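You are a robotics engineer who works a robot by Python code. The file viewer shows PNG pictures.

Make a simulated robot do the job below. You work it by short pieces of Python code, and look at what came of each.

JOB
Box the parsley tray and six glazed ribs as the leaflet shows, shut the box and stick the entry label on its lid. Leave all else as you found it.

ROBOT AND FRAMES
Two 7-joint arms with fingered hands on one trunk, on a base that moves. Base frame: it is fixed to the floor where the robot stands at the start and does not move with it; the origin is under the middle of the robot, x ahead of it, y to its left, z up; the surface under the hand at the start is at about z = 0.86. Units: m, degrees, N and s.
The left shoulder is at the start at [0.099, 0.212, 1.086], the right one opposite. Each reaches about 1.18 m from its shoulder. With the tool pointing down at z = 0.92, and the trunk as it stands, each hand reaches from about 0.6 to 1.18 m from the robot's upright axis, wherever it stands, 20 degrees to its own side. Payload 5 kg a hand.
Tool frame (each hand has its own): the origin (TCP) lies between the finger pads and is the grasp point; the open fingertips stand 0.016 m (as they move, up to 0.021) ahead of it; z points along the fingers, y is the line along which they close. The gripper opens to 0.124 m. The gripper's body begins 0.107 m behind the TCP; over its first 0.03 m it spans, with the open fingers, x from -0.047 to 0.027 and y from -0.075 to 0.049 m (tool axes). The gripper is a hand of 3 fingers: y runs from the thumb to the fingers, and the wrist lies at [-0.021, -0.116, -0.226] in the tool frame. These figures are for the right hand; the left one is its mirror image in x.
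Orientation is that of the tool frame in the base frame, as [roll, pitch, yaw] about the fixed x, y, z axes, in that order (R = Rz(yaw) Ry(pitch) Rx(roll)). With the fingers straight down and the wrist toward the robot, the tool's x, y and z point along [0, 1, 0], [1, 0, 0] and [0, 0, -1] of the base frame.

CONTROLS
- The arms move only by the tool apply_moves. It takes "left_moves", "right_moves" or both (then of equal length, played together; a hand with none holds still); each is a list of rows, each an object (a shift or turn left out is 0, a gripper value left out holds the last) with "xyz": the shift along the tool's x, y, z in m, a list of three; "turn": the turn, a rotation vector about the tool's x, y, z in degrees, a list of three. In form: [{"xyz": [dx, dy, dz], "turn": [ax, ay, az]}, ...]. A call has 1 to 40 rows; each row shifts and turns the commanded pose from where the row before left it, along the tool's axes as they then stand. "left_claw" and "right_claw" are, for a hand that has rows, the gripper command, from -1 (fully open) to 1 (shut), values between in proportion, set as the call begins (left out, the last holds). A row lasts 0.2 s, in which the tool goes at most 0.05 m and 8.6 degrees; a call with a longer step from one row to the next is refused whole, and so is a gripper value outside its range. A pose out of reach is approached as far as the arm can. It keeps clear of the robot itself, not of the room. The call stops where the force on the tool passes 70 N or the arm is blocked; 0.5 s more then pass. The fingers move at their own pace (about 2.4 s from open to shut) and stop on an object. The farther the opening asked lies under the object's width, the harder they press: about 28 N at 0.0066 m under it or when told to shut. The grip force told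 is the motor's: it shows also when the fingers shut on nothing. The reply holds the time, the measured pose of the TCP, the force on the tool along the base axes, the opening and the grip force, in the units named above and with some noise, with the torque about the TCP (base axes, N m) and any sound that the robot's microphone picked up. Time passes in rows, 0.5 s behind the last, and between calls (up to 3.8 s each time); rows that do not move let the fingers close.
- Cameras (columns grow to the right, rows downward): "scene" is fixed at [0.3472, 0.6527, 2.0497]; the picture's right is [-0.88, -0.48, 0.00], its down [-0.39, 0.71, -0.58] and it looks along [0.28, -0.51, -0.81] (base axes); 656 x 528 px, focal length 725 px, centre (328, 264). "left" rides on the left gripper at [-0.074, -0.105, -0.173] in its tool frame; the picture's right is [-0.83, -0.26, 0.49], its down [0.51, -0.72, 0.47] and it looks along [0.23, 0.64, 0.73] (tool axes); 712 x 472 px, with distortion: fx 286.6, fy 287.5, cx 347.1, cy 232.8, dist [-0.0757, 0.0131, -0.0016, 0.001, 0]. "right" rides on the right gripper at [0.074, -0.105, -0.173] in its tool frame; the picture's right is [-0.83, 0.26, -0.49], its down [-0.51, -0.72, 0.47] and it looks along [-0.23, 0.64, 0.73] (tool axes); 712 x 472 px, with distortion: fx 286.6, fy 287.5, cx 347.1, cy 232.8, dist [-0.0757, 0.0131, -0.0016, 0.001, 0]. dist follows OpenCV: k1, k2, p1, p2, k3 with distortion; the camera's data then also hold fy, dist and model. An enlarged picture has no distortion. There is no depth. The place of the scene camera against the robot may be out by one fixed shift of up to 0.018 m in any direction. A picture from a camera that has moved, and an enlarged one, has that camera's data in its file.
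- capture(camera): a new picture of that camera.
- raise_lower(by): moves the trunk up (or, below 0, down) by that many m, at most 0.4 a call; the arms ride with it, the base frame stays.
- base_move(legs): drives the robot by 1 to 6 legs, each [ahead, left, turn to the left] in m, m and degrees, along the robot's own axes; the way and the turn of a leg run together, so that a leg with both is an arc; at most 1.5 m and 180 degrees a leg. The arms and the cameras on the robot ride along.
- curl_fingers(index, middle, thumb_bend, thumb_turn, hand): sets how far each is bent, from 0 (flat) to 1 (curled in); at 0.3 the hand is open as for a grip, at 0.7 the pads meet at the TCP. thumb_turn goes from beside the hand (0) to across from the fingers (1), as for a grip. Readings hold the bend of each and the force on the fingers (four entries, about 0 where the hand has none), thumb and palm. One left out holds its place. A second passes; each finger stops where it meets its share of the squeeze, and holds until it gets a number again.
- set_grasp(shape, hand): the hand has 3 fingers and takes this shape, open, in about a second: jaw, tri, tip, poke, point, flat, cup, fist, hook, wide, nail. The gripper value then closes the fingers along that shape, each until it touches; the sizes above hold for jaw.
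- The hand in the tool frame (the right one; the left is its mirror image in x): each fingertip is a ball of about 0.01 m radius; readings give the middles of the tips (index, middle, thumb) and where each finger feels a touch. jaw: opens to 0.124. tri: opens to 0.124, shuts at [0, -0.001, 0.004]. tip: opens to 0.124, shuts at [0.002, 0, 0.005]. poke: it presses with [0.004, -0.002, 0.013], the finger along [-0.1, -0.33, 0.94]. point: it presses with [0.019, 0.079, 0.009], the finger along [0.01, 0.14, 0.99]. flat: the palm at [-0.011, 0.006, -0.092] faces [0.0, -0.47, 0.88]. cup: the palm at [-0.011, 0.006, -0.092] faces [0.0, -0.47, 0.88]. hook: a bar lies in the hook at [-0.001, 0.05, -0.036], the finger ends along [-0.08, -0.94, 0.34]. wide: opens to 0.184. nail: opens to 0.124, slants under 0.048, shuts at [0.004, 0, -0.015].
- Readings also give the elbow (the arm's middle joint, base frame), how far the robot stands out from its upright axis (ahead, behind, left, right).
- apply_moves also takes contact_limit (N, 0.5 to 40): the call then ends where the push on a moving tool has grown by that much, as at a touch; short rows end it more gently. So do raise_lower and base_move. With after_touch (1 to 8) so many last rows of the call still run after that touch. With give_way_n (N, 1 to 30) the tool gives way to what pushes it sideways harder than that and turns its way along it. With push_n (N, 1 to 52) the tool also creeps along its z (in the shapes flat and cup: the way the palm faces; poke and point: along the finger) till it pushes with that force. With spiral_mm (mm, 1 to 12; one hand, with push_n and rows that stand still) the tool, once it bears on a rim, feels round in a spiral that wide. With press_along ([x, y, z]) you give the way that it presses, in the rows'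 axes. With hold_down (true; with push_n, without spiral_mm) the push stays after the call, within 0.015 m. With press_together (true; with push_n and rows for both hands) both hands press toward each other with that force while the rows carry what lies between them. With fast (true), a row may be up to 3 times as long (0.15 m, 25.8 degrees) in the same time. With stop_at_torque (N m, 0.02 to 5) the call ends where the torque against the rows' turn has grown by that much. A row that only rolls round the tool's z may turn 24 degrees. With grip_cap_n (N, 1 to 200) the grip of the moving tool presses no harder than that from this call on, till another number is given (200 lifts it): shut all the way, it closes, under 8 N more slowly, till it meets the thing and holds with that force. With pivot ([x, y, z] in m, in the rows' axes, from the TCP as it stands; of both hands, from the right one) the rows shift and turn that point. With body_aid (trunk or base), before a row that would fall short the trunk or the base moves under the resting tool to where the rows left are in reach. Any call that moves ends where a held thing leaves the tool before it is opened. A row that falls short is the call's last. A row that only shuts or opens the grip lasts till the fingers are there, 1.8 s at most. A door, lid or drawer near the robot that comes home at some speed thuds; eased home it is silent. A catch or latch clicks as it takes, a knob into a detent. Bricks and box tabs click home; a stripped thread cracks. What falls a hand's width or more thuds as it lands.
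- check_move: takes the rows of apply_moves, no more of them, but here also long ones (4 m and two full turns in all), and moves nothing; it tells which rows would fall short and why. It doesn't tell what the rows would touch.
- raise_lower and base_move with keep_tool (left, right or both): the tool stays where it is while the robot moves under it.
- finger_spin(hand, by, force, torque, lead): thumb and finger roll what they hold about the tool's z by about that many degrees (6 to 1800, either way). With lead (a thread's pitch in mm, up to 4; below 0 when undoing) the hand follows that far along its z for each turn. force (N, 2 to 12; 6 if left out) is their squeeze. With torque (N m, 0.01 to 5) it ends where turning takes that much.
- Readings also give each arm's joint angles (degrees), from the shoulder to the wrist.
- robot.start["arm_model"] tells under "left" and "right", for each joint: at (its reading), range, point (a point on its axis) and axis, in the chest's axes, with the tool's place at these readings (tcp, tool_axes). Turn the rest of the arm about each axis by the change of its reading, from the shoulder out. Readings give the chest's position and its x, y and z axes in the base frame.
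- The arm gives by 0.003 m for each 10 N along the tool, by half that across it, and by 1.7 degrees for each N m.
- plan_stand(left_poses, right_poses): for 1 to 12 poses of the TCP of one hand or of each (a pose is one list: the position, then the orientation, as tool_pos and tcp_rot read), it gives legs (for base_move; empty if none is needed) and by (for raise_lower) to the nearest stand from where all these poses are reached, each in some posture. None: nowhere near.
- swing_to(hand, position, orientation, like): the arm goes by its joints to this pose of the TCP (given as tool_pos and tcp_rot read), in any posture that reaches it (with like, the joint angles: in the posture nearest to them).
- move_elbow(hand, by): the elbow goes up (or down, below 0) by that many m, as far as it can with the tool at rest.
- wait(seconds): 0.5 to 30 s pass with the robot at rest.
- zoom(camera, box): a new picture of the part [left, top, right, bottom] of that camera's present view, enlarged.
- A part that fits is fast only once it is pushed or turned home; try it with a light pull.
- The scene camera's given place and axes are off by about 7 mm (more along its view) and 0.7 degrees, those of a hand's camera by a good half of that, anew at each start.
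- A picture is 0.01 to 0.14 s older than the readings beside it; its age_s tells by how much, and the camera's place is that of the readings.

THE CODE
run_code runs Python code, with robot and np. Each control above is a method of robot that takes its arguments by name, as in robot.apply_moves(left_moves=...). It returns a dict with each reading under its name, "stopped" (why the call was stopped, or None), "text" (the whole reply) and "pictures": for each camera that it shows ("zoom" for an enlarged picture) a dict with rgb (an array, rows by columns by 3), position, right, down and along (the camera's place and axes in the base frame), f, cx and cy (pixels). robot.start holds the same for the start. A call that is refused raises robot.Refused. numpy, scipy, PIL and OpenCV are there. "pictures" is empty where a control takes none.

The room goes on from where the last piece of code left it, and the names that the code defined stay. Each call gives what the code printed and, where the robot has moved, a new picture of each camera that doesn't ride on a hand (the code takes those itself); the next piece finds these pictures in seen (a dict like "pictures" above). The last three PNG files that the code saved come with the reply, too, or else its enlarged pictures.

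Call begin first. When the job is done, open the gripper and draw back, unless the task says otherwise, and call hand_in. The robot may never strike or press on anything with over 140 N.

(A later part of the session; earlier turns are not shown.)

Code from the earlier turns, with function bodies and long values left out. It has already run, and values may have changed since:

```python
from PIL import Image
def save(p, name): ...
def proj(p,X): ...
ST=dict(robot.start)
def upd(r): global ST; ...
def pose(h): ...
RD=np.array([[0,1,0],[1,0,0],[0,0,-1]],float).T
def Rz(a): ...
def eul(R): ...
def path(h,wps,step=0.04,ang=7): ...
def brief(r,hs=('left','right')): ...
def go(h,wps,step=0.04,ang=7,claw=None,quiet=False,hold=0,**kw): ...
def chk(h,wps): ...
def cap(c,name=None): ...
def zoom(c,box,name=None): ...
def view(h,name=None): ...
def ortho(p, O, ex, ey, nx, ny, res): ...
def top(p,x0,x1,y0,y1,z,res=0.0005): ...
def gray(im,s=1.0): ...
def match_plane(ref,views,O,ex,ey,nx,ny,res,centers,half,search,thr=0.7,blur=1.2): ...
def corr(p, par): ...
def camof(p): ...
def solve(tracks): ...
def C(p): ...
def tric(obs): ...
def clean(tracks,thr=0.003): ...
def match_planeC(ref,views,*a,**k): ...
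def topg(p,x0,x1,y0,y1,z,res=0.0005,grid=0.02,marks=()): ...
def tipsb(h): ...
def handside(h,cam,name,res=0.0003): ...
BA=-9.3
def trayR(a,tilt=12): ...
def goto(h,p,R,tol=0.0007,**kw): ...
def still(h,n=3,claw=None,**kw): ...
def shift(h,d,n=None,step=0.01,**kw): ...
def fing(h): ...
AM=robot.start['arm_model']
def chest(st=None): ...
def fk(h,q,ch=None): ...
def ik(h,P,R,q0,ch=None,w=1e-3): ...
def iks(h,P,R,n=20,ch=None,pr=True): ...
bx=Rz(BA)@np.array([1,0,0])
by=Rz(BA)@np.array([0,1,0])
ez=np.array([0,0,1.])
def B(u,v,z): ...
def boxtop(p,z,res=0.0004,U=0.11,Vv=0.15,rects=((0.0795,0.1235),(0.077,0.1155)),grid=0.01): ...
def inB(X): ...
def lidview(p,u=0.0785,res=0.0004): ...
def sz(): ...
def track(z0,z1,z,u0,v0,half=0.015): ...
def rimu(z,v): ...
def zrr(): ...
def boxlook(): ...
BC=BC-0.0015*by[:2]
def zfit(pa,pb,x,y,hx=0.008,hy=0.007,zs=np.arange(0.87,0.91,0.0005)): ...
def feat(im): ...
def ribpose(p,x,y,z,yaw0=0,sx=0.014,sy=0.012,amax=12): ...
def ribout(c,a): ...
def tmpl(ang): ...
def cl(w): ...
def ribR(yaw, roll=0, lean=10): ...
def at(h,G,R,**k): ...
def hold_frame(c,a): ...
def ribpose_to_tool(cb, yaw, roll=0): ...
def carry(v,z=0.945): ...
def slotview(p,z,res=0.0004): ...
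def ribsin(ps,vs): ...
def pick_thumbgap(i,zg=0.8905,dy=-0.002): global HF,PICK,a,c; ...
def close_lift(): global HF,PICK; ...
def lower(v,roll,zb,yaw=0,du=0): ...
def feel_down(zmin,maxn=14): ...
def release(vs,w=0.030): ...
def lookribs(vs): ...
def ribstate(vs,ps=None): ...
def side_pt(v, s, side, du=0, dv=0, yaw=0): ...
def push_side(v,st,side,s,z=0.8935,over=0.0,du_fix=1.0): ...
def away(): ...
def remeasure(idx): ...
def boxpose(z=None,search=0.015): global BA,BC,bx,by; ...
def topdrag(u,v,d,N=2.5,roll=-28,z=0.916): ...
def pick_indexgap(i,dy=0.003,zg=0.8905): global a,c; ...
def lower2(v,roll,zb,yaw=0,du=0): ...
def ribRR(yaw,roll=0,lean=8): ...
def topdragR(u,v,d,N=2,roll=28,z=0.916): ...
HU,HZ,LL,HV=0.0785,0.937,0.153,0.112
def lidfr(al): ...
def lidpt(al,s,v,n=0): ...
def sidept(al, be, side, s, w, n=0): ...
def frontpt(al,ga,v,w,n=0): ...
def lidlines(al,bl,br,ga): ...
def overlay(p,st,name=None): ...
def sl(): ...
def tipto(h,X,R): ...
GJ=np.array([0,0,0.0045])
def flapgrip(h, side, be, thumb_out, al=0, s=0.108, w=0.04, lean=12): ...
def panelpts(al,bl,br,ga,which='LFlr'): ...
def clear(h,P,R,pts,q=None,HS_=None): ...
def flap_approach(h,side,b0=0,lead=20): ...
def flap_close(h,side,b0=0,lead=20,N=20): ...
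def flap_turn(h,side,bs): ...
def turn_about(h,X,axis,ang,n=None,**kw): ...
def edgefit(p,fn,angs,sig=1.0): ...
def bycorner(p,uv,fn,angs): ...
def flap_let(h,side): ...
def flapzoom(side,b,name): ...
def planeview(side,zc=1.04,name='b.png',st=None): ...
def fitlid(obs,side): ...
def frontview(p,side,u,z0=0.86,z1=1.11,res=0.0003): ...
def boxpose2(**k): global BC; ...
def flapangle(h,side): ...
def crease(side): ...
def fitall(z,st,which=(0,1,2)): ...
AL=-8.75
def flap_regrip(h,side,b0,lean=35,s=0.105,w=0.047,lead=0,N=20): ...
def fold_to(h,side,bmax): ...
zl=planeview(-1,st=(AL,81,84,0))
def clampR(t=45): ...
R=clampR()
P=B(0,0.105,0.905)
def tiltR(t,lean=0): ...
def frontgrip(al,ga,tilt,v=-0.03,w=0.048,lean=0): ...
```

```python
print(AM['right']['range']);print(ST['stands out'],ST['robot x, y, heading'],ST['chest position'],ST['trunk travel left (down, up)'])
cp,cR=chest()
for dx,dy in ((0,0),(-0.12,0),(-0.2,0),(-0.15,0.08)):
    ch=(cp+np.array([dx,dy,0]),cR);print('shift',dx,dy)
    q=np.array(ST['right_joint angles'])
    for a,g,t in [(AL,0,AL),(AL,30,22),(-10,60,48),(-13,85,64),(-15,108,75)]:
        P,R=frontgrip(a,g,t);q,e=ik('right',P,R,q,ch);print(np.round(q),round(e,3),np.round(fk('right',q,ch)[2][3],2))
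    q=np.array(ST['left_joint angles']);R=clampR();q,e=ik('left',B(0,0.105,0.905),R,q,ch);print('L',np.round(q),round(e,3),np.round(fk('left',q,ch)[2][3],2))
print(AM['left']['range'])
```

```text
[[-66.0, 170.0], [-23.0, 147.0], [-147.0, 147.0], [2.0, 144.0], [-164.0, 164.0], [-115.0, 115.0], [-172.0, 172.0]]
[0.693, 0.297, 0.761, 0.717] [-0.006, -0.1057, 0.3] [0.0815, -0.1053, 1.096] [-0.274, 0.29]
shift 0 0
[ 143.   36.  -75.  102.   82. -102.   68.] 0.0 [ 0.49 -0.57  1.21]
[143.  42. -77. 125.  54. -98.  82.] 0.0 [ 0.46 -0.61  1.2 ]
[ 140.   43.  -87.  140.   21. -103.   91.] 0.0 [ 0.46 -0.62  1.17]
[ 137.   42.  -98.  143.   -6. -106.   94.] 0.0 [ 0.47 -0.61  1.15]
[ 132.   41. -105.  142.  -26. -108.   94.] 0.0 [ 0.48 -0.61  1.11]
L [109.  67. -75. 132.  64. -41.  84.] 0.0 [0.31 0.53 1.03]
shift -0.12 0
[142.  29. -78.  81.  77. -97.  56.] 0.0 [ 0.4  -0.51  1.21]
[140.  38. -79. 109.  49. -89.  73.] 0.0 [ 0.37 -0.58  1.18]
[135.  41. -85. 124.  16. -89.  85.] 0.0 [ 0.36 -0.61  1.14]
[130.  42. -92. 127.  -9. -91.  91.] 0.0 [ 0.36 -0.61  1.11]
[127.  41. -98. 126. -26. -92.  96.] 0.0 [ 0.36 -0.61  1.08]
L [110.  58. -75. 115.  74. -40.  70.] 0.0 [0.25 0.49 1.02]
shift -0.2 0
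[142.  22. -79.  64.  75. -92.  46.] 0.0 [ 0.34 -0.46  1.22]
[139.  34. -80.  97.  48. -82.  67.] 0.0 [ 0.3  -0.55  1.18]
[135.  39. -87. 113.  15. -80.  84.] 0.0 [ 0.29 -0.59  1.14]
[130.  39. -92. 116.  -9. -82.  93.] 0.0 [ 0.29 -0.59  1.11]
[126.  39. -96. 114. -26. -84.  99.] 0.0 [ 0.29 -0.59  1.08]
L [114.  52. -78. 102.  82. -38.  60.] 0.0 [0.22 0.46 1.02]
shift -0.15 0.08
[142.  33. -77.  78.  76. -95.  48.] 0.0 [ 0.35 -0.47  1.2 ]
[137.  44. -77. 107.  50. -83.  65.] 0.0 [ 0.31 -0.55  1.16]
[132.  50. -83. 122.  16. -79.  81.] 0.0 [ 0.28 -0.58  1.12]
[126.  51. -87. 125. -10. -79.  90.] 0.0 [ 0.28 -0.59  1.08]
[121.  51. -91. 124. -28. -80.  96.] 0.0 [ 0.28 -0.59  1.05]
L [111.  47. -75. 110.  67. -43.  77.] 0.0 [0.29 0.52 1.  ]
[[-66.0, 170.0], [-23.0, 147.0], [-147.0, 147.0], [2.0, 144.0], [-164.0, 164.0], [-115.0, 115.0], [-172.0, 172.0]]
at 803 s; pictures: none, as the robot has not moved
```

```python
r=upd(robot.base_move(legs=[[-0.12,0,0]]));print(r['stopped'],r['robot x, y, heading'])
R=clampR();P=B(0,0.105,0.905)+0.007*R[:,2]
go('left',[(P-0.13*R[:,2]+0.03*ez,R)],claw=-1)
print(ST['left_elbow'],ST['left_joint angles'])
goto('left',P-0.06*R[:,2],R,step=0.015)
print(ST['left_elbow'])
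boxpose2()
save(view('left'),'a.png');save(sl(),'b.png')
```

```text
None [-0.1208, -0.1075, 0.0]
left pos [0.6394, 0.0543, 1.02] rot [-179.6, 44.9, 84.8] F [-0.7, -0.6, -0.5] T [-0.02, -0.01, 0.02] w 0.1836 g 0.1
[0.2132, 0.5268, 1.0949] [126.7, 65.2, -81.0, 110.6, 97.2, -43.6, 54.8]
left pos [0.637, 0.0051, 0.9428] rot [-179.6, 44.9, 84.9] F [1.0, -0.4, -0.1] T [0.02, 0.01, -0.01] w 0.1836 g 0.0
[0.2371, 0.5106, 1.0722]
0.56 11.6 -13.6 | 0.91 -0.0 1.4 | 0.78 0.6 1.4 | 0.74 10.0 1.2 | BC [ 0.6237 -0.137 ] BA -5.311479538980747
at 810 s; pictures: scene, a.png, b.png
```

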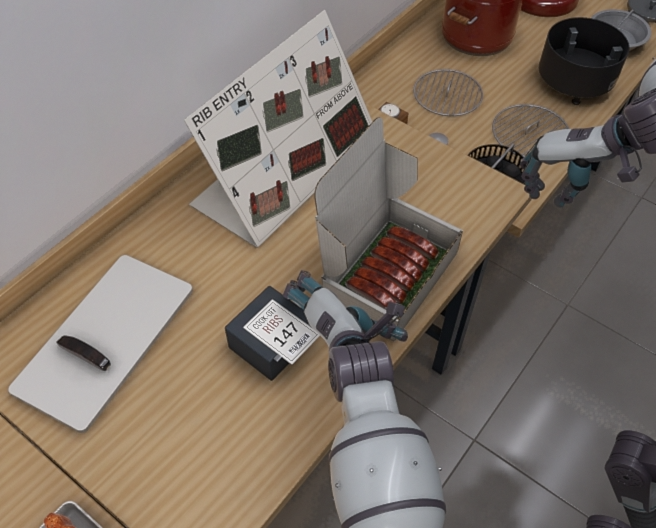

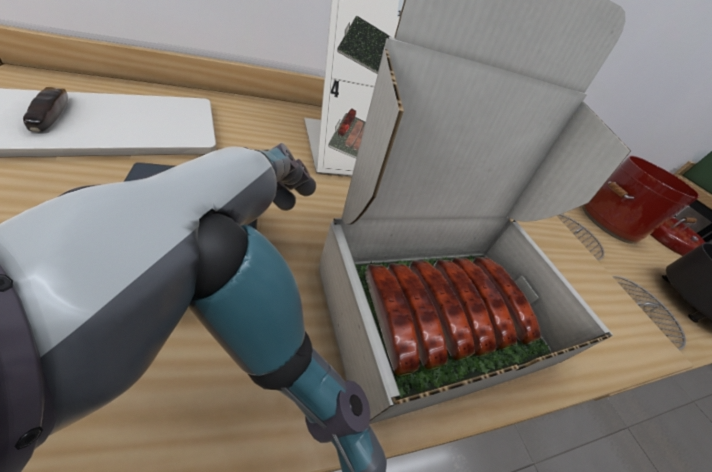

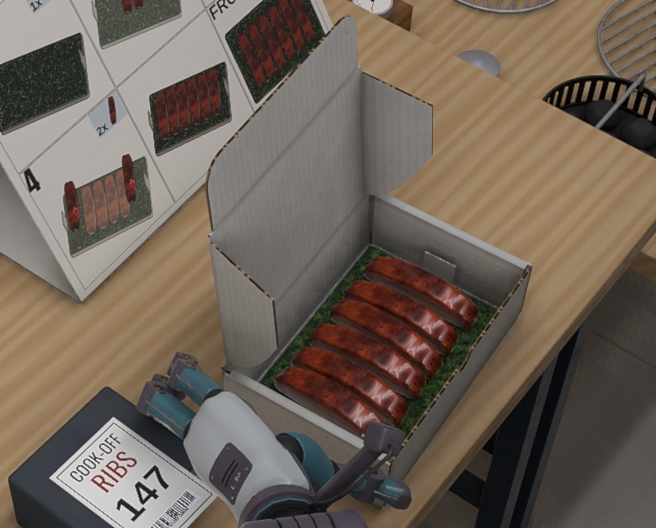

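```python
R=clampR();P=B(0,0.105,0.905)+0.007*R[:,2]
goto('left',P,R,step=0.006,contact_limit=2.0);fing('left');print(np.round([inB(t) for t in tipsb('left')],4))
save(view('left'),'a.png');save(sl(),'b.png')
```

```text
left pos [0.6328, -0.0272, 0.9128] rot [-179.4, 44.9, 84.8] F [-0.1, 0.5, 0.2] T [-0.01, -0.01, -0.05] w 0.1837 g 0.1
STOPPED: stopped in row 10 (left hand): the force on the tool changed by as much as was asked; the commanded pose now lies on the row's line, as far along as the tool got
left pos [0.6328, -0.0272, 0.9128] rot [-179.4, 44.9, 84.8] F [-0.1, 0.5, 0.2] T [-0.01, -0.01, -0.05] w 0.1837 g 0.1
STOPPED: stopped in row 10 (left hand): the force on the tool changed by as much as was asked; the commanded pose now lies on the row's line, as far along as the tool got
left wide [0.14, 0.16, 0.0, 1.0] [[-0.0082, 0.1012, -0.0193], [0.0159, 0.1005, -0.018], [-0.0002, -0.103, -0.0208]] w 0.1837 ff [0.0, 0.0, 0.0, 0.0, 0.4, 0.1] touch [None, None, [-0.0057, -0.0781, -0.0223]]
[[ 0.1003  0.119   0.9315]
 [ 0.0996  0.1351  0.9136]
 [-0.1039  0.1268  0.9284]]
at 813 s; pictures: scene, a.png, b.png
```

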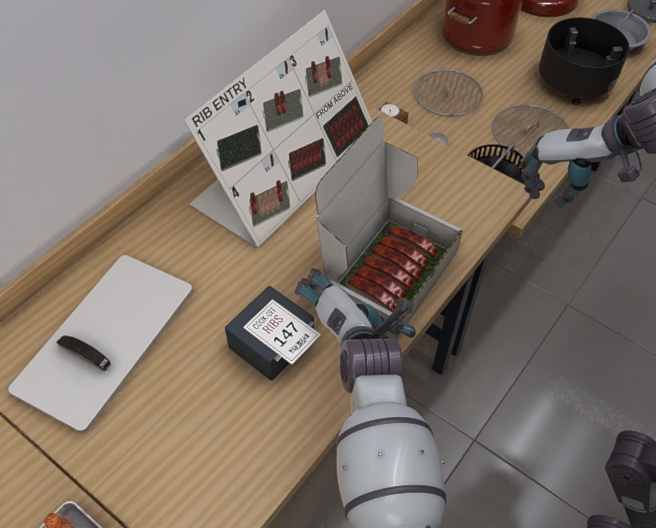

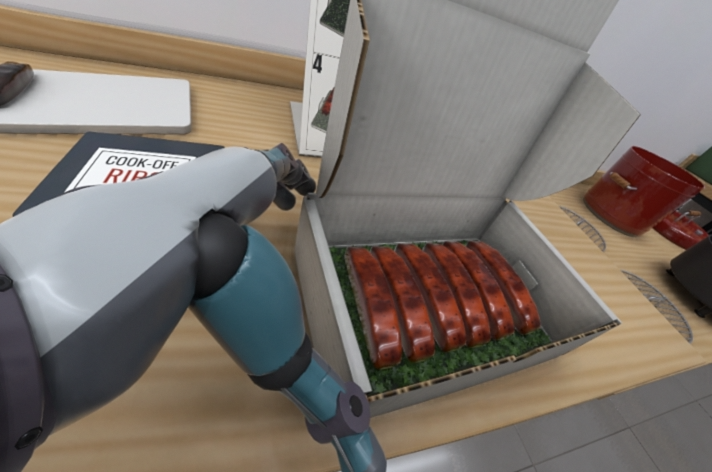

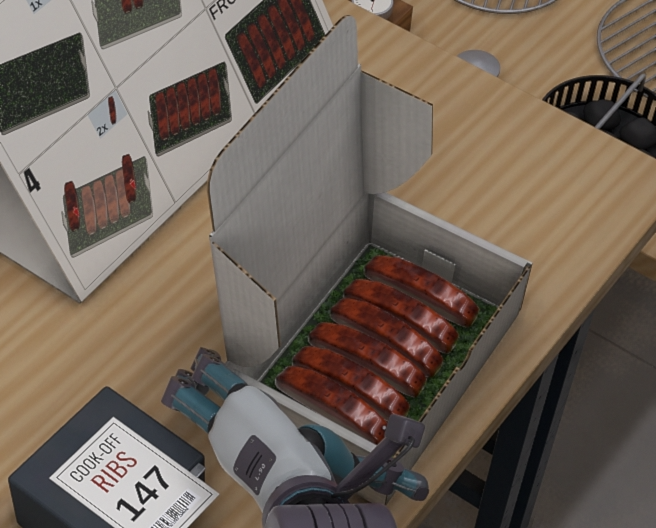

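```python
P,R=pose('left')
go('left',[(P-0.05*R[:,2],R)],step=0.012,quiet=True)
go('left',[(P-0.13*R[:,2]+0.04*ez+0.03*by,R)],quiet=True)
upd(robot.set_grasp(shape='jaw',hand='left'))
go('left',[(B(-0.02,0.27,1.06),R)],claw=0.8)
boxpose2();print(BC,BA)
z=sl(); z['cam']='scene'
st=fitall(z,(AL,77,84,0)); print(st)
P,R=frontgrip(AL,0,AL)
Pr,Rr=pose('right')
go('right',[(Pr+0.2*ez,Rr),(P-0.075*R[:,2],R)],claw=cl(0.035))
print(ST['right_elbow'],ST['right_joint angles'])
p=view('right');overlay(p,(AL,80,79,0),'a.png')
p=view('left');overlay(p,(AL,80,79,0),'b.png')
```

```text
left pos [0.6283, 0.1339, 1.0598] rot [-179.2, 45.2, 85.1] F [-0.6, 0.3, -0.4] T [-0.02, 0.01, 0.04] w 0.0879 g 0.0
0.85 -0.8 -0.4 | 0.92 1.2 -0.6 | 0.76 -0.4 0.8 | 0.73 10.8 0.6 | BC [ 0.6239 -0.1384] BA -4.870129353371853
[ 0.6237 -0.1399] -4.870129353371853
[np.float64(-9.0), np.float64(78.5), np.float64(80.5), 0]
right pos [0.7447, -0.1767, 1.2151] rot [-171.6, 0.3, 85.3] F [-0.2, 0.2, 0.1] T [-0.05, 0.02, 0.04] w 0.0362 g 0.0
[0.3959, -0.4829, 1.2524] [146.1, 24.1, -76.0, 72.1, 77.8, -99.4, 50.1]
at 822 s; pictures: scene, a.png, b.png
```

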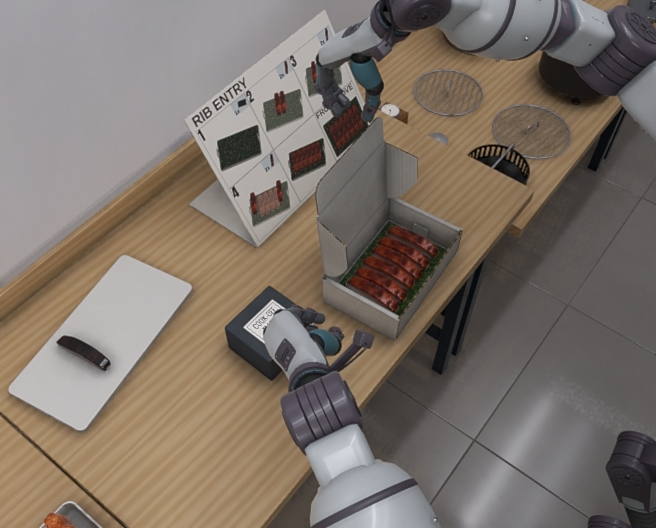

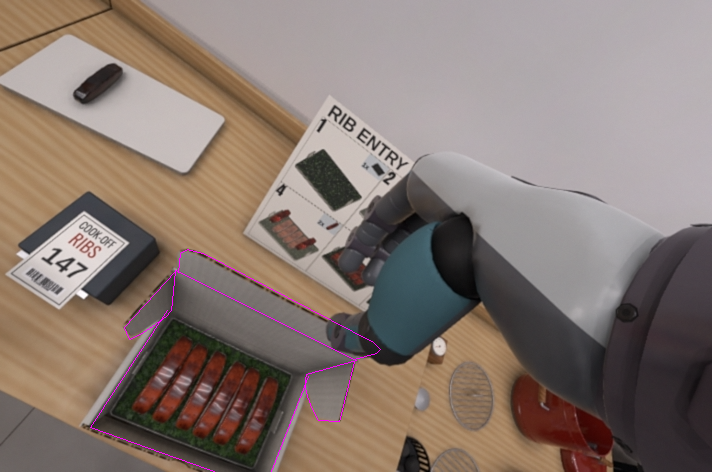

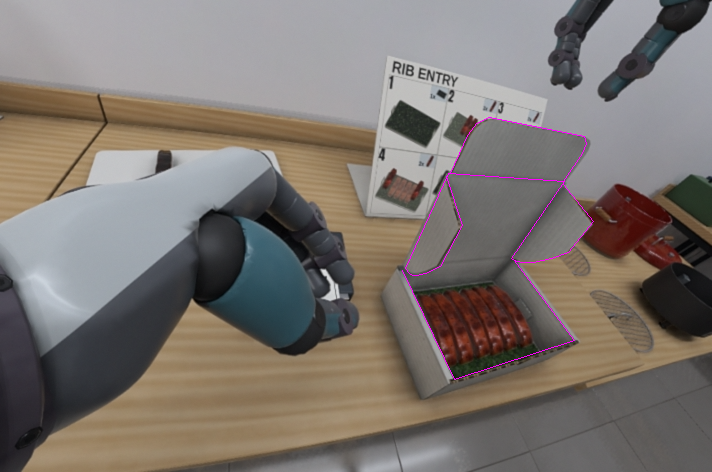

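```python
P,R=frontgrip(AL,0,AL,v=-0.01)
goto('right',P-0.04*R[:,2],R,step=0.02)
goto('right',P,R,step=0.008,contact_limit=2.5);fing('right')
if not ST['stopped']:
    still('right',2,claw=cl(0.008),grip_cap_n=20);still('right',4,claw=1);fing('right');brief(ST,('right',))
    HX=B(HU,0,HZ)
    for i in range(2):
        r=turn_about('right',HX,-by,9)
    p=view('left');overlay(p,(AL+18,80,79,0),'b.png')
    save(sl(),'a.png')
```

```text
right pos [0.7399, -0.1589, 1.1798] rot [-171.3, -0.1, 85.4] F [-0.6, 0.7, 0.1] T [-0.02, 0.0, 0.04] w 0.0362 g 0.0
right pos [0.7336, -0.1588, 1.1393] rot [-171.3, -0.1, 84.7] F [-1.2, -1.1, 0.1] T [0.03, 0.02, 0.0] w 0.0362 g 0.1
right jaw [0.59, 0.59, 0.58, 1.0] [[0.0098, 0.0271, 0.0058], [-0.0147, 0.0272, 0.0054], [-0.001, -0.0286, 0.0026]] w 0.0362 ff [0.1, 0.0, 0.0, 0.0, 0.1, 0.1] touch None
right jaw [0.7, 0.7, 0.7, 1.0] [[0.0067, 0.0081, 0.0053], [-0.0162, 0.0081, 0.0045], [0.0, -0.0109, 0.0031]] w 0.0003 ff [12.2, 5.1, 0.0, 0.0, 17.1, 0.0] touch [[0.0077, 0.001, 0.0054], [-0.0156, 0.0008, 0.0044], [0.0006, -0.0019, 0.0036]]
right pos [0.7332, -0.1589, 1.1388] rot [-171.3, -0.1, 84.6] F [-0.5, 1.1, -0.9] T [-0.01, -0.04, -0.02] w 0.0003 g 19.7
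ff [13.6, 5.7, 0.0, 0.1, 18.5, 0.0] F [1.5, -1.1, -1.7] T [-0.05, -0.03, -0.03] Taxis -0.29 w 0.0003 
ff [13.7, 5.9, 0.0, 0.0, 18.4, 0.0] F [1.6, 0.9, -1.6] T [0.03, -0.01, -0.01] Taxis -0.25 w 0.0003
at 834 s; pictures: scene, b.png, a.png
```

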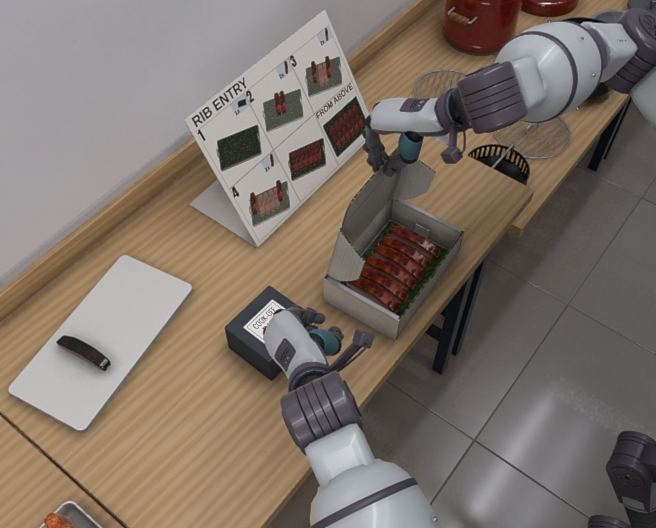

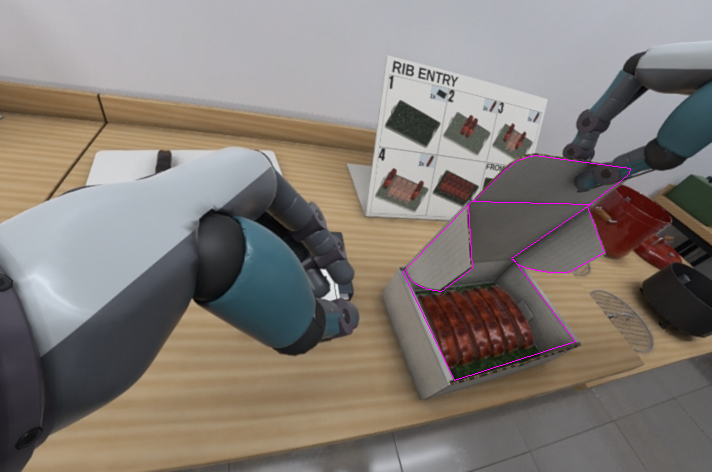

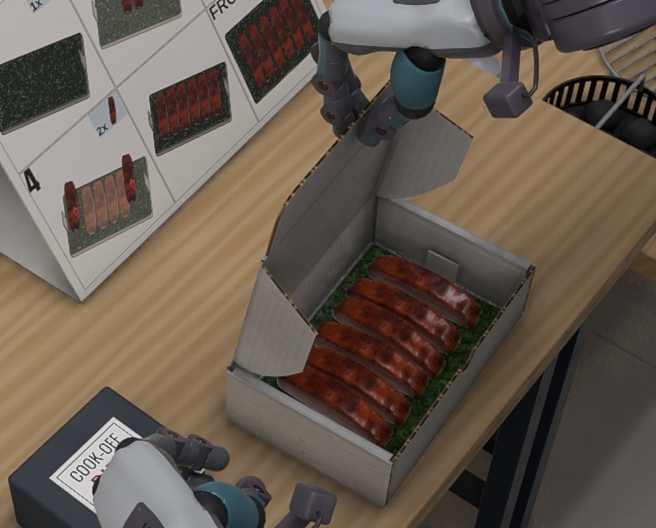

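```python
def mf(h,n=6):
    r=still(h,n);print(h,'meanF',r[h+'_mean force'],'T',r[h+'_torque'],'ff',r[h+'_finger forces']);return np.array(r[h+'_mean force'])
mf('right')
d,nn=lidfr(AL+18)
shift('right',-0.0015*d,quiet=True);mf('right')
for i in range(2):
    r=turn_about('right',HX,-by,6);mf('right')
p=view('left');overlay(p,(AL+30,80,79,0),'b.png')
save(sl(),'a.png')
```

```text
right meanF [1.22, 0.02, -1.56] T [-0.02, -0.05, 0.0] ff [13.7, 5.8, 0.0, 0.1, 18.6, 0.1]
right meanF [1.38, -0.15, -1.26] T [-0.01, -0.05, -0.02] ff [13.3, 5.6, 0.1, 0.0, 17.9, 0.0]
ff [13.5, 5.6, 0.0, 0.1, 18.1, 0.1] F [0.9, 0.8, 0.9] T [0.0, -0.03, -0.06] Taxis -0.18 w 0.0003 
right meanF [0.98, 0.28, 0.62] T [0.0, -0.03, -0.05] ff [13.6, 5.6, 0.0, 0.0, 18.2, 0.1]
ff [13.5, 5.6, 0.0, 0.0, 18.0, 0.0] F [1.4, 2.0, 0.1] T [0.0, -0.06, -0.04] Taxis -0.18 w 0.0003 
right meanF [1.3, 1.73, -0.25] T [0.05, -0.04, -0.05] ff [13.5, 5.6, 0.0, 0.0, 18.0, 0.0]
at 842 s; pictures: scene, b.png, a.png
```

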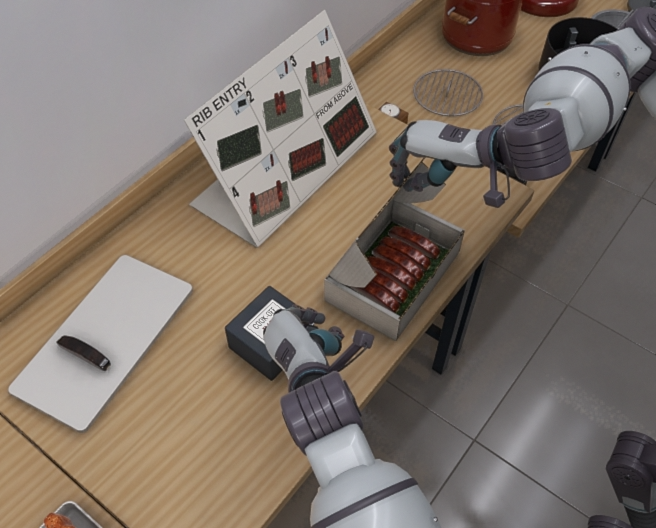

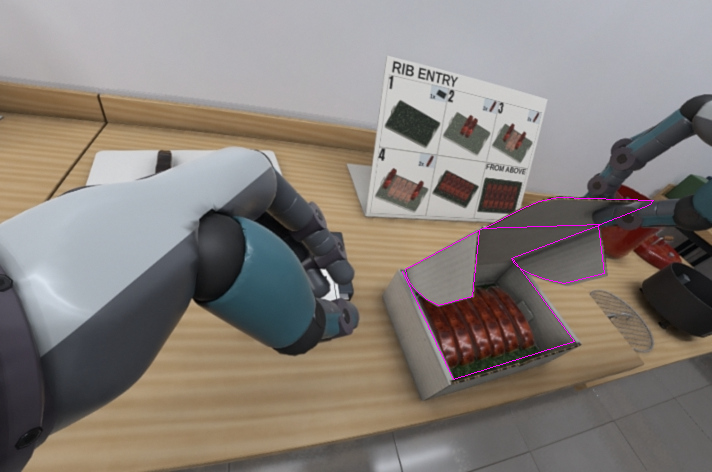

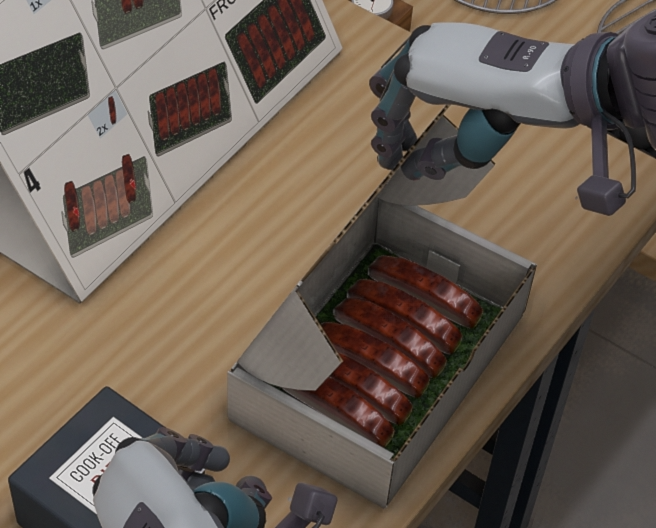

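```python
shift('right',0.001*by,quiet=True)
for i in range(2):
    r=turn_about('right',HX,-by,6.5);f=mf('right')
    if np.linalg.norm(f)>4: break
p=view('left');overlay(p,(AL+43,86,86,0),'b.png')
save(sl(),'a.png');save(view('right'),'c.png')
```

```text
ff [15.4, 7.5, 0.1, 0.0, 17.2, 0.1] F [3.7, -1.3, 4.2] T [-0.06, -0.1, -0.03] Taxis -0.98 w 0.0003 
right meanF [3.17, -1.52, 4.15] T [-0.01, -0.11, -0.01] ff [15.1, 7.3, 0.0, 0.0, 17.3, 0.1]
at 845 s; pictures: scene, b.png, a.png, c.png
```

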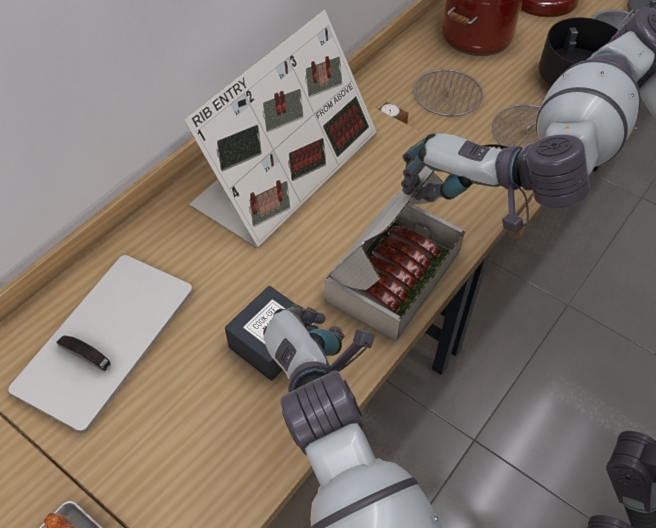

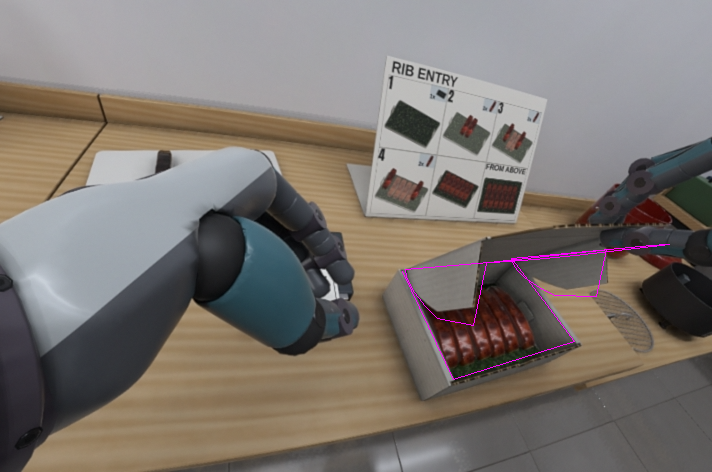

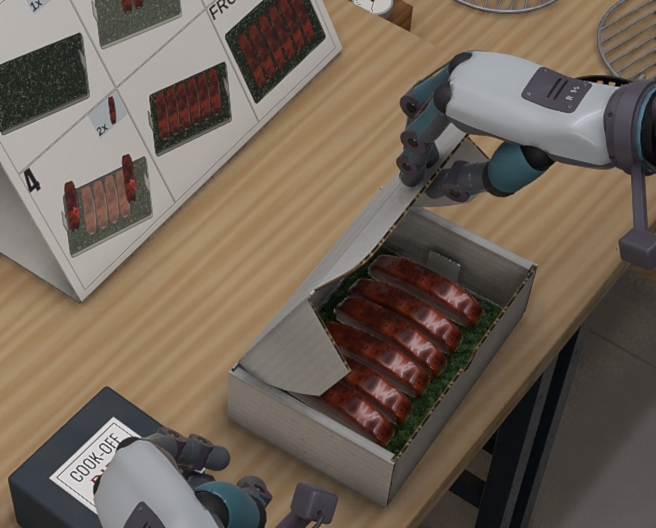

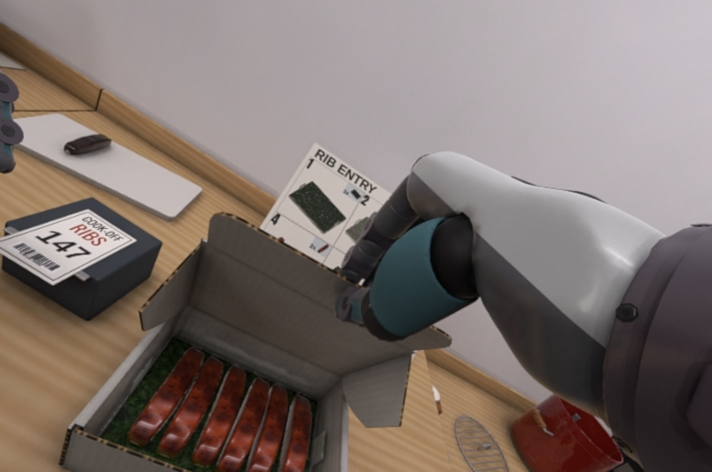

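```python
def zat(cam,pts,name,m=10):
    p=view(cam) if cam!='scene' else cap('scene')
    if 'cam' not in p: p['cam']=cam
    uv=proj(C(p),np.array(pts));b=[max(0,uv[:,0].min()-m),max(0,uv[:,1].min()-m),uv[:,0].max()+m,uv[:,1].max()+m]
    z=zoom(cam,[float(x) for x in b]);z['cam']=cam
    if name: save(z,name)
    return z
zat('left',[B(0.08,0.125,0.92),B(-0.03,0.11,0.99),B(0.0,0.11,0.92),B(0.07,0.11,0.99)],'a.png')
zat('left',[B(0.08,-0.125,0.92),B(-0.03,-0.11,0.99),B(0.0,-0.11,0.92),B(0.07,-0.11,0.99)],'b.png')
zat('right',[B(0.08,-0.125,0.92),B(-0.03,-0.11,0.99),B(0.0,-0.11,0.92),B(0.07,-0.11,0.99)],'c.png')
turn_about('right',HX,-by,-36);mf('right')
```

```text
ff [12.7, 5.4, 0.0, 0.0, 18.5, 0.0] F [0.3, 0.3, 2.4] T [0.01, -0.06, -0.03] Taxis 0.08 w 0.0003 
right meanF [-0.49, -0.11, 2.32] T [-0.01, 0.01, -0.02] ff [12.6, 5.5, 0.0, 0.0, 18.6, 0.0]
at 850 s; pictures: scene, a.png, b.png, c.png
```

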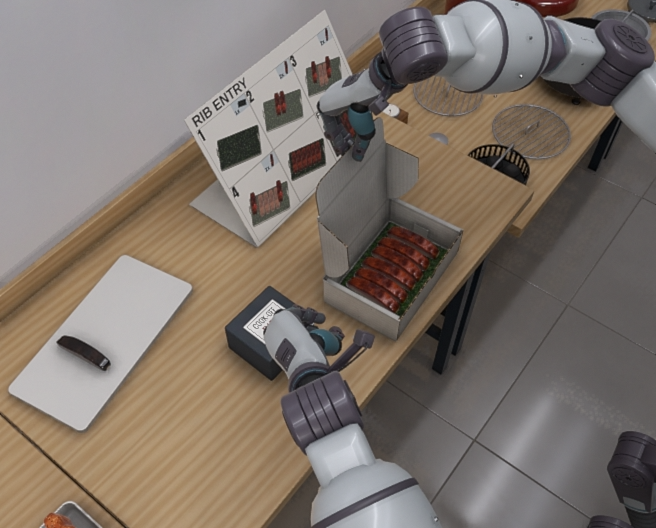

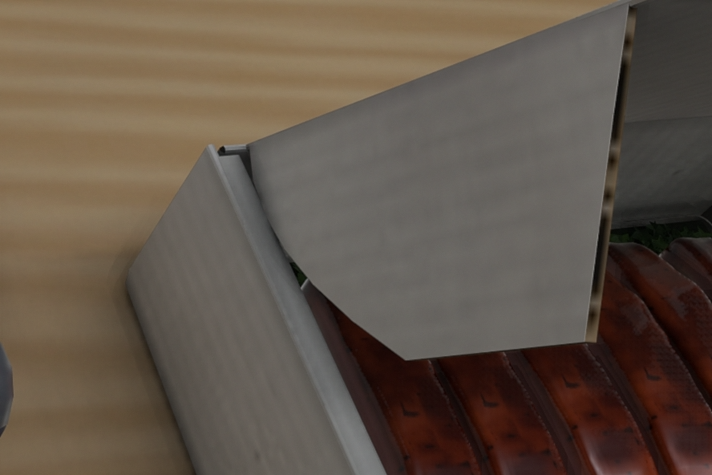

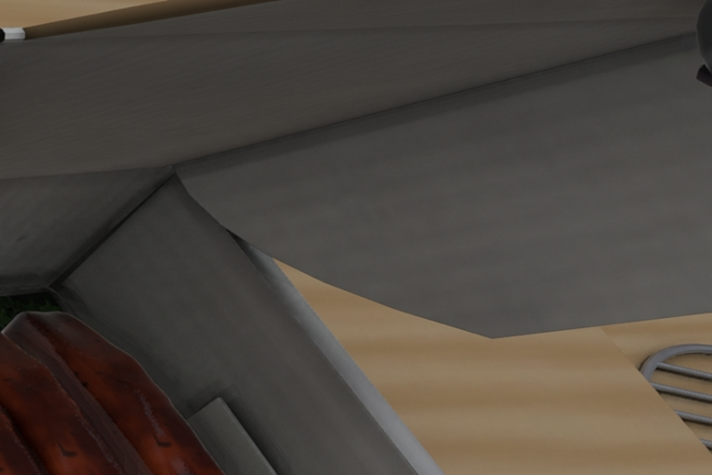

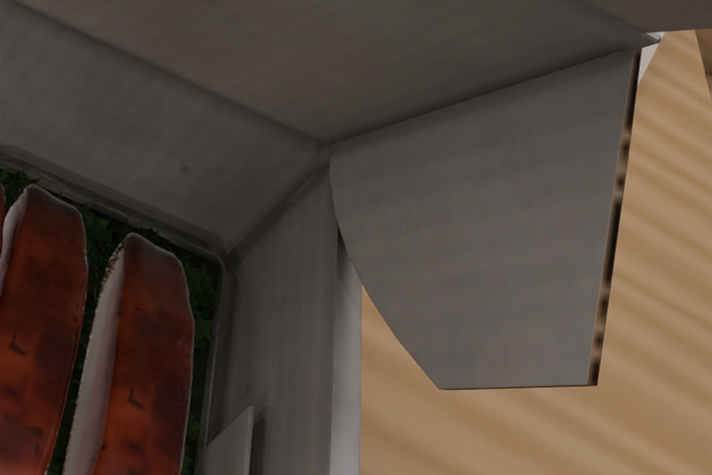

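```python
P,R=pose('right')
shift('right',0.001*ez,quiet=True)
still('right',4,claw=cl(0.035))
go('right',[(P-0.07*R[:,2],R)],step=0.015,quiet=True)
go('right',[(B(-0.03,-0.22,1.2),Rz(BA)@RD)],quiet=True)
boxpose2();print(BC,BA)
z=sl(); z['cam']='scene'
st=fitall(z,(AL,77,82,0)); print(st);AL=st[0]
zr=planeview(-1)
zl=planeview(1)
Image.fromarray(np.hstack([frontview(zl,1,0.028),frontview(zr,-1,0.028)])).save('a.png')
```

```text
0.85 -2.0 1.8 | 0.9 -1.6 1.8 | 0.73 -1.4 2.2 | 0.72 4.6 2.6 | BC [ 0.6221 -0.1378] BA -4.7758153982058476
[ 0.622  -0.1393] -4.7758153982058476
[np.float64(-2.5), np.float64(75.0), np.float64(83.5), 0]
cam [-0.1833 -0.1102  1.2215]
cam [-0.1823  0.1086  1.2101]
at 861 s; pictures: scene, a.png
```

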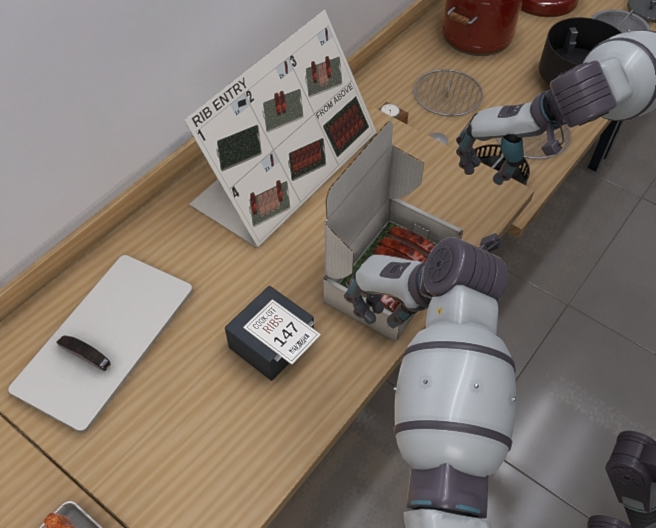

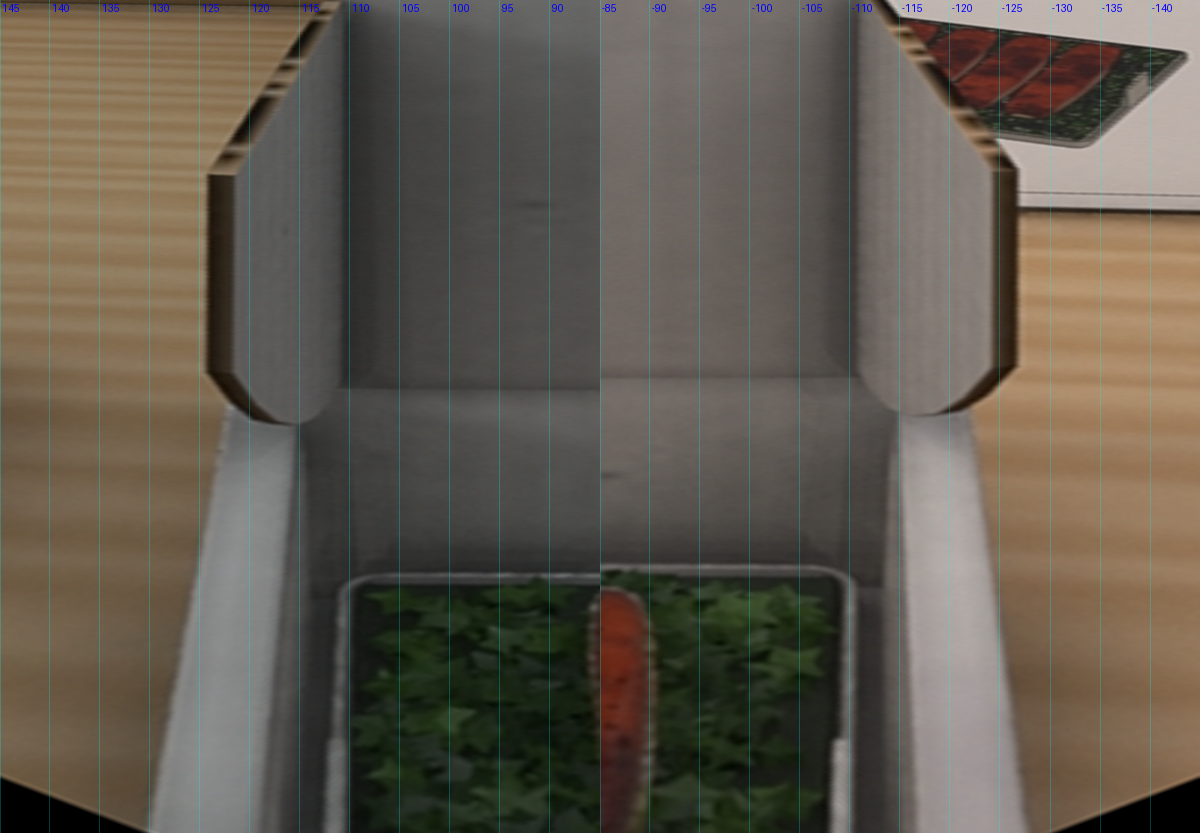

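```python
go('left',[(B(-0.05,0.30,1.08),Rz(BA-30)@RD)],quiet=True)
z=sl(); z['cam']='scene'
st=fitall(z,(AL,76,83,0)); print(st);AL=st[0]
go('right',[(B(-0.03,-0.30,1.16),Rz(BA+50)@RD)],quiet=True)
ok=flap_regrip('right',-1,78)
print(ok,ST['right_elbow'])
mf('right')
save(sl(),'a.png')
```

```text
[np.float64(-2.5), np.float64(75.0), np.float64(73.0), 0]
right pos [0.6213, -0.2681, 1.0897] rot [179.3, 32.3, -173.1] F [-0.7, 0.0, 0.6] T [-0.01, -0.02, 0.04] w 0.0295 g 0.0
right pos [0.6452, -0.2636, 1.0494] rot [179.3, 32.2, -173.2] F [-0.5, 0.1, -0.6] T [-0.03, 0.03, -0.02] w 0.0295 g 0.1
right jaw [0.6, 0.61, 0.61, 1.0] [[0.0086, 0.0252, 0.0049], [-0.0151, 0.0249, 0.0059], [0.0002, -0.0262, 0.0049]] w 0.0295 ff [0.1, 0.0, 0.0, 0.0, 0.0, 0.1] touch None
right jaw [0.7, 0.7, 0.7, 1.0] [[0.0081, 0.0082, 0.0041], [-0.0156, 0.0086, 0.005], [0.0004, -0.0098, 0.0023]] w 0.0006 ff [11.7, 6.6, 0.0, 0.0, 18.2, 0.0] touch [[0.0081, 0.0005, 0.004], [-0.0167, 0.0009, 0.0038], [0.0004, -0.0024, 0.0029]]
(np.float64(79.0), np.float64(0.0484))
True [0.2835, -0.6863, 1.0643]
right meanF [0.18, 0.17, 0.1] T [0.04, -0.04, 0.03] ff [11.8, 6.5, 0.1, 0.1, 18.3, 0.0]
at 876 s; pictures: scene, a.png
```

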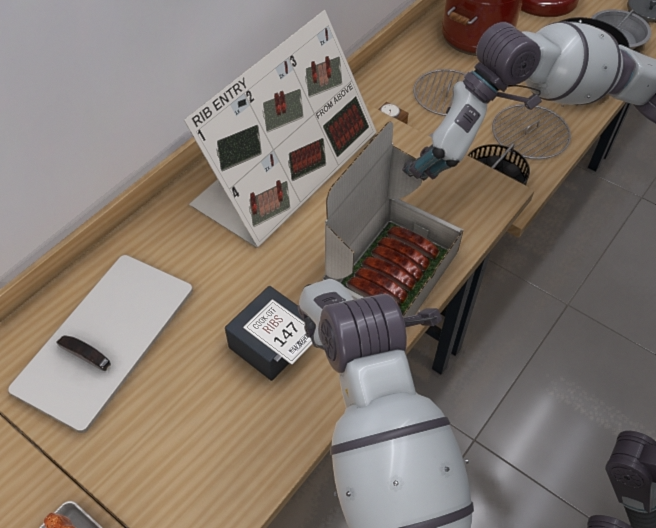

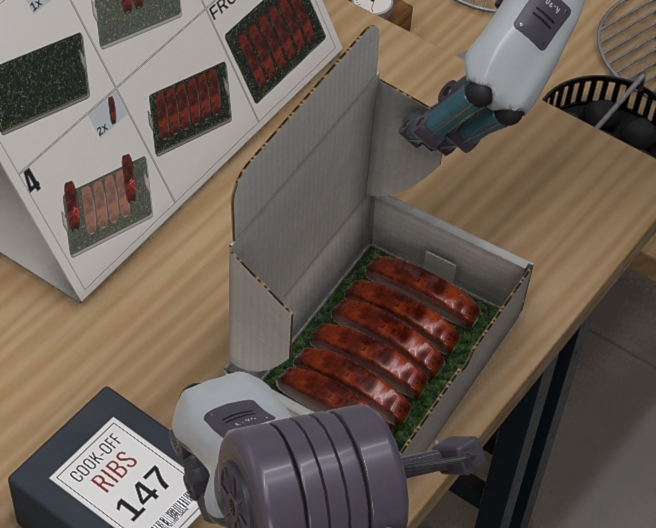

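```python
def fold2(h,side,bmax):
    for i in range(10):
        a_=min(10,bmax-flapangle(h,side)[0])
        if a_<0.8: break
        r=turn_about(h,*crease(side),a_);print(flapangle(h,side))
        if r['stopped']: break
        f=mf(h,4)
        if f[2]<-0.5: shift(h,-0.001*ez,quiet=True)
fold2('right',-1,129)
z=sl(); z['cam']='scene'
overlay(z,(AL,76,125,0),'a.png')
p=view('left');overlay(p,(AL,80,125,0),'b.png')
```

```text
ff [11.8, 6.5, 0.0, 0.1, 18.1, 0.1] F [0.0, 0.4, -0.2] T [-0.01, -0.01, 0.01] Taxis 0.01 w 0.0006 
(np.float64(87.8), np.float64(0.0477))
right meanF [-0.37, 0.31, 0.05] T [0.0, 0.04, 0.03] ff [11.6, 6.5, 0.1, 0.1, 18.1, 0.0]
ff [10.9, 7.3, 0.0, 0.0, 17.9, 0.1] F [-1.0, -0.6, -0.2] T [0.02, 0.0, 0.02] Taxis -0.06 w 0.0006 
(np.float64(95.7), np.float64(0.0478))
right meanF [0.29, 0.1, 0.18] T [0.04, 0.02, 0.04] ff [10.8, 7.4, 0.0, 0.0, 18.0, 0.0]
ff [11.0, 7.1, 0.0, 0.0, 18.6, 0.0] F [0.5, -1.4, 0.3] T [0.05, 0.02, 0.03] Taxis -0.09 w 0.0 
(np.float64(108.0), np.float64(0.0487))
right meanF [-0.43, -0.48, 0.2] T [0.01, 0.0, 0.05] ff [11.1, 7.1, 0.0, 0.1, 18.7, 0.0]
ff [10.5, 7.5, 0.0, 0.0, 18.2, 0.0] F [-0.3, 0.6, -0.8] T [0.01, -0.02, 0.05] Taxis -0.03 w 0.0 
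(np.float64(116.1), np.float64(0.0482))
right meanF [-0.44, -0.31, -0.4] T [0.01, -0.01, 0.01] ff [10.7, 7.3, 0.0, 0.0, 18.4, 0.0]
ff [10.4, 6.2, 0.1, 0.0, 18.4, 0.0] F [0.1, -2.0, 0.4] T [0.01, -0.03, -0.01] Taxis -0.06 w 0.0 
(np.float64(128.0), np.float64(0.0486))
right meanF [0.18, -2.31, 1.14] T [0.02, -0.03, 0.01] ff [10.8, 6.2, 0.0, 0.0, 18.8, 0.0]
ff [10.8, 6.4, 0.0, 0.1, 18.6, 0.0] F [0.3, -2.1, -0.2] T [0.0, -0.04, 0.02] Taxis -0.09 w 0.0 
(np.float64(129.6), np.float64(0.0502))
right meanF [-0.07, -1.98, -0.16] T [0.02, -0.05, 0.01] ff [10.8, 6.4, 0.0, 0.1, 18.7, 0.0]
at 889 s; pictures: scene, a.png, b.png
```

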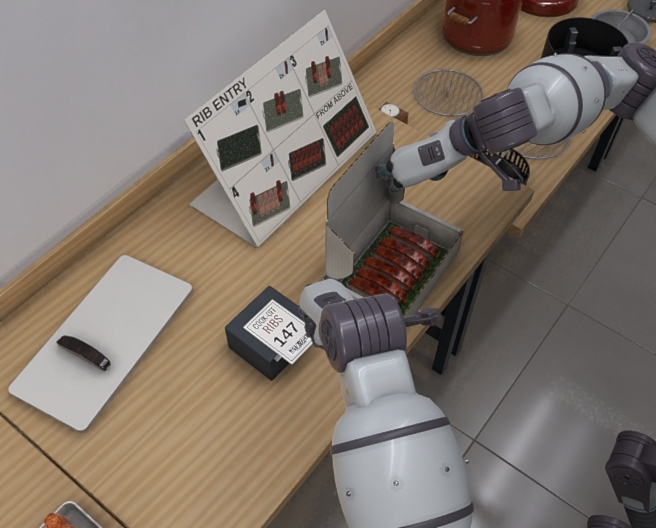

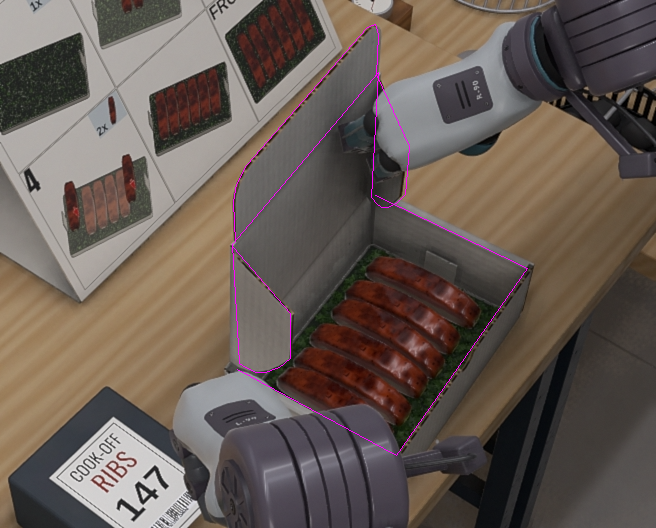

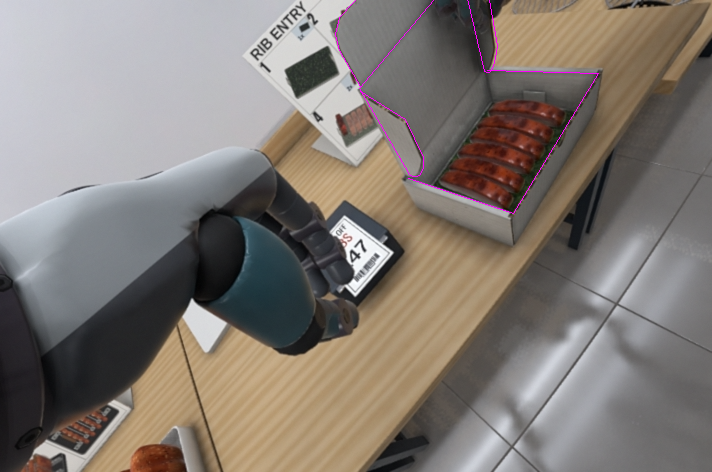

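```python
z=zat('left',[B(0.08,-0.125,0.92),B(0.02,-0.06,0.99),B(0.02,-0.12,1.05),B(0.08,-0.06,1.05)],None)
overlay(z,(AL,80,125,0),'c.png')
turn_about('right',*crease(-1),-36)
print(flapangle('right',-1))
flap_let('right',-1)
boxpose2();print(BC,BA)
zr=planeview(-1)
Image.fromarray(frontview(zr,-1,0.02)).save('a.png')
```

```text
ff [11.2, 7.4, 0.0, 0.0, 18.4, 0.0] F [0.0, 0.1, 0.0] T [0.01, -0.02, -0.01] Taxis 0.01 w 0.0 
(np.float64(91.1), np.float64(0.0503))
right jaw [0.62, 0.62, 0.62, 1.0] [[0.0091, 0.0221, 0.0048], [-0.016, 0.021, 0.0045], [0.0, -0.0232, 0.0034]] w 0.0247 ff [0.0, 0.0, 0.1, 0.1, 0.1, 0.0] touch None
0.56 2.6 -5.4 | 0.9 -2.8 2.8 | 0.75 1.6 15.0 | 0.71 2.2 3.2 | BC [ 0.6221 -0.1304] BA -4.229878546582659
[ 0.622  -0.1319] -4.229878546582659
cam [-0.1852 -0.1118  1.2203]
at 901 s; pictures: scene, c.png, a.png
```

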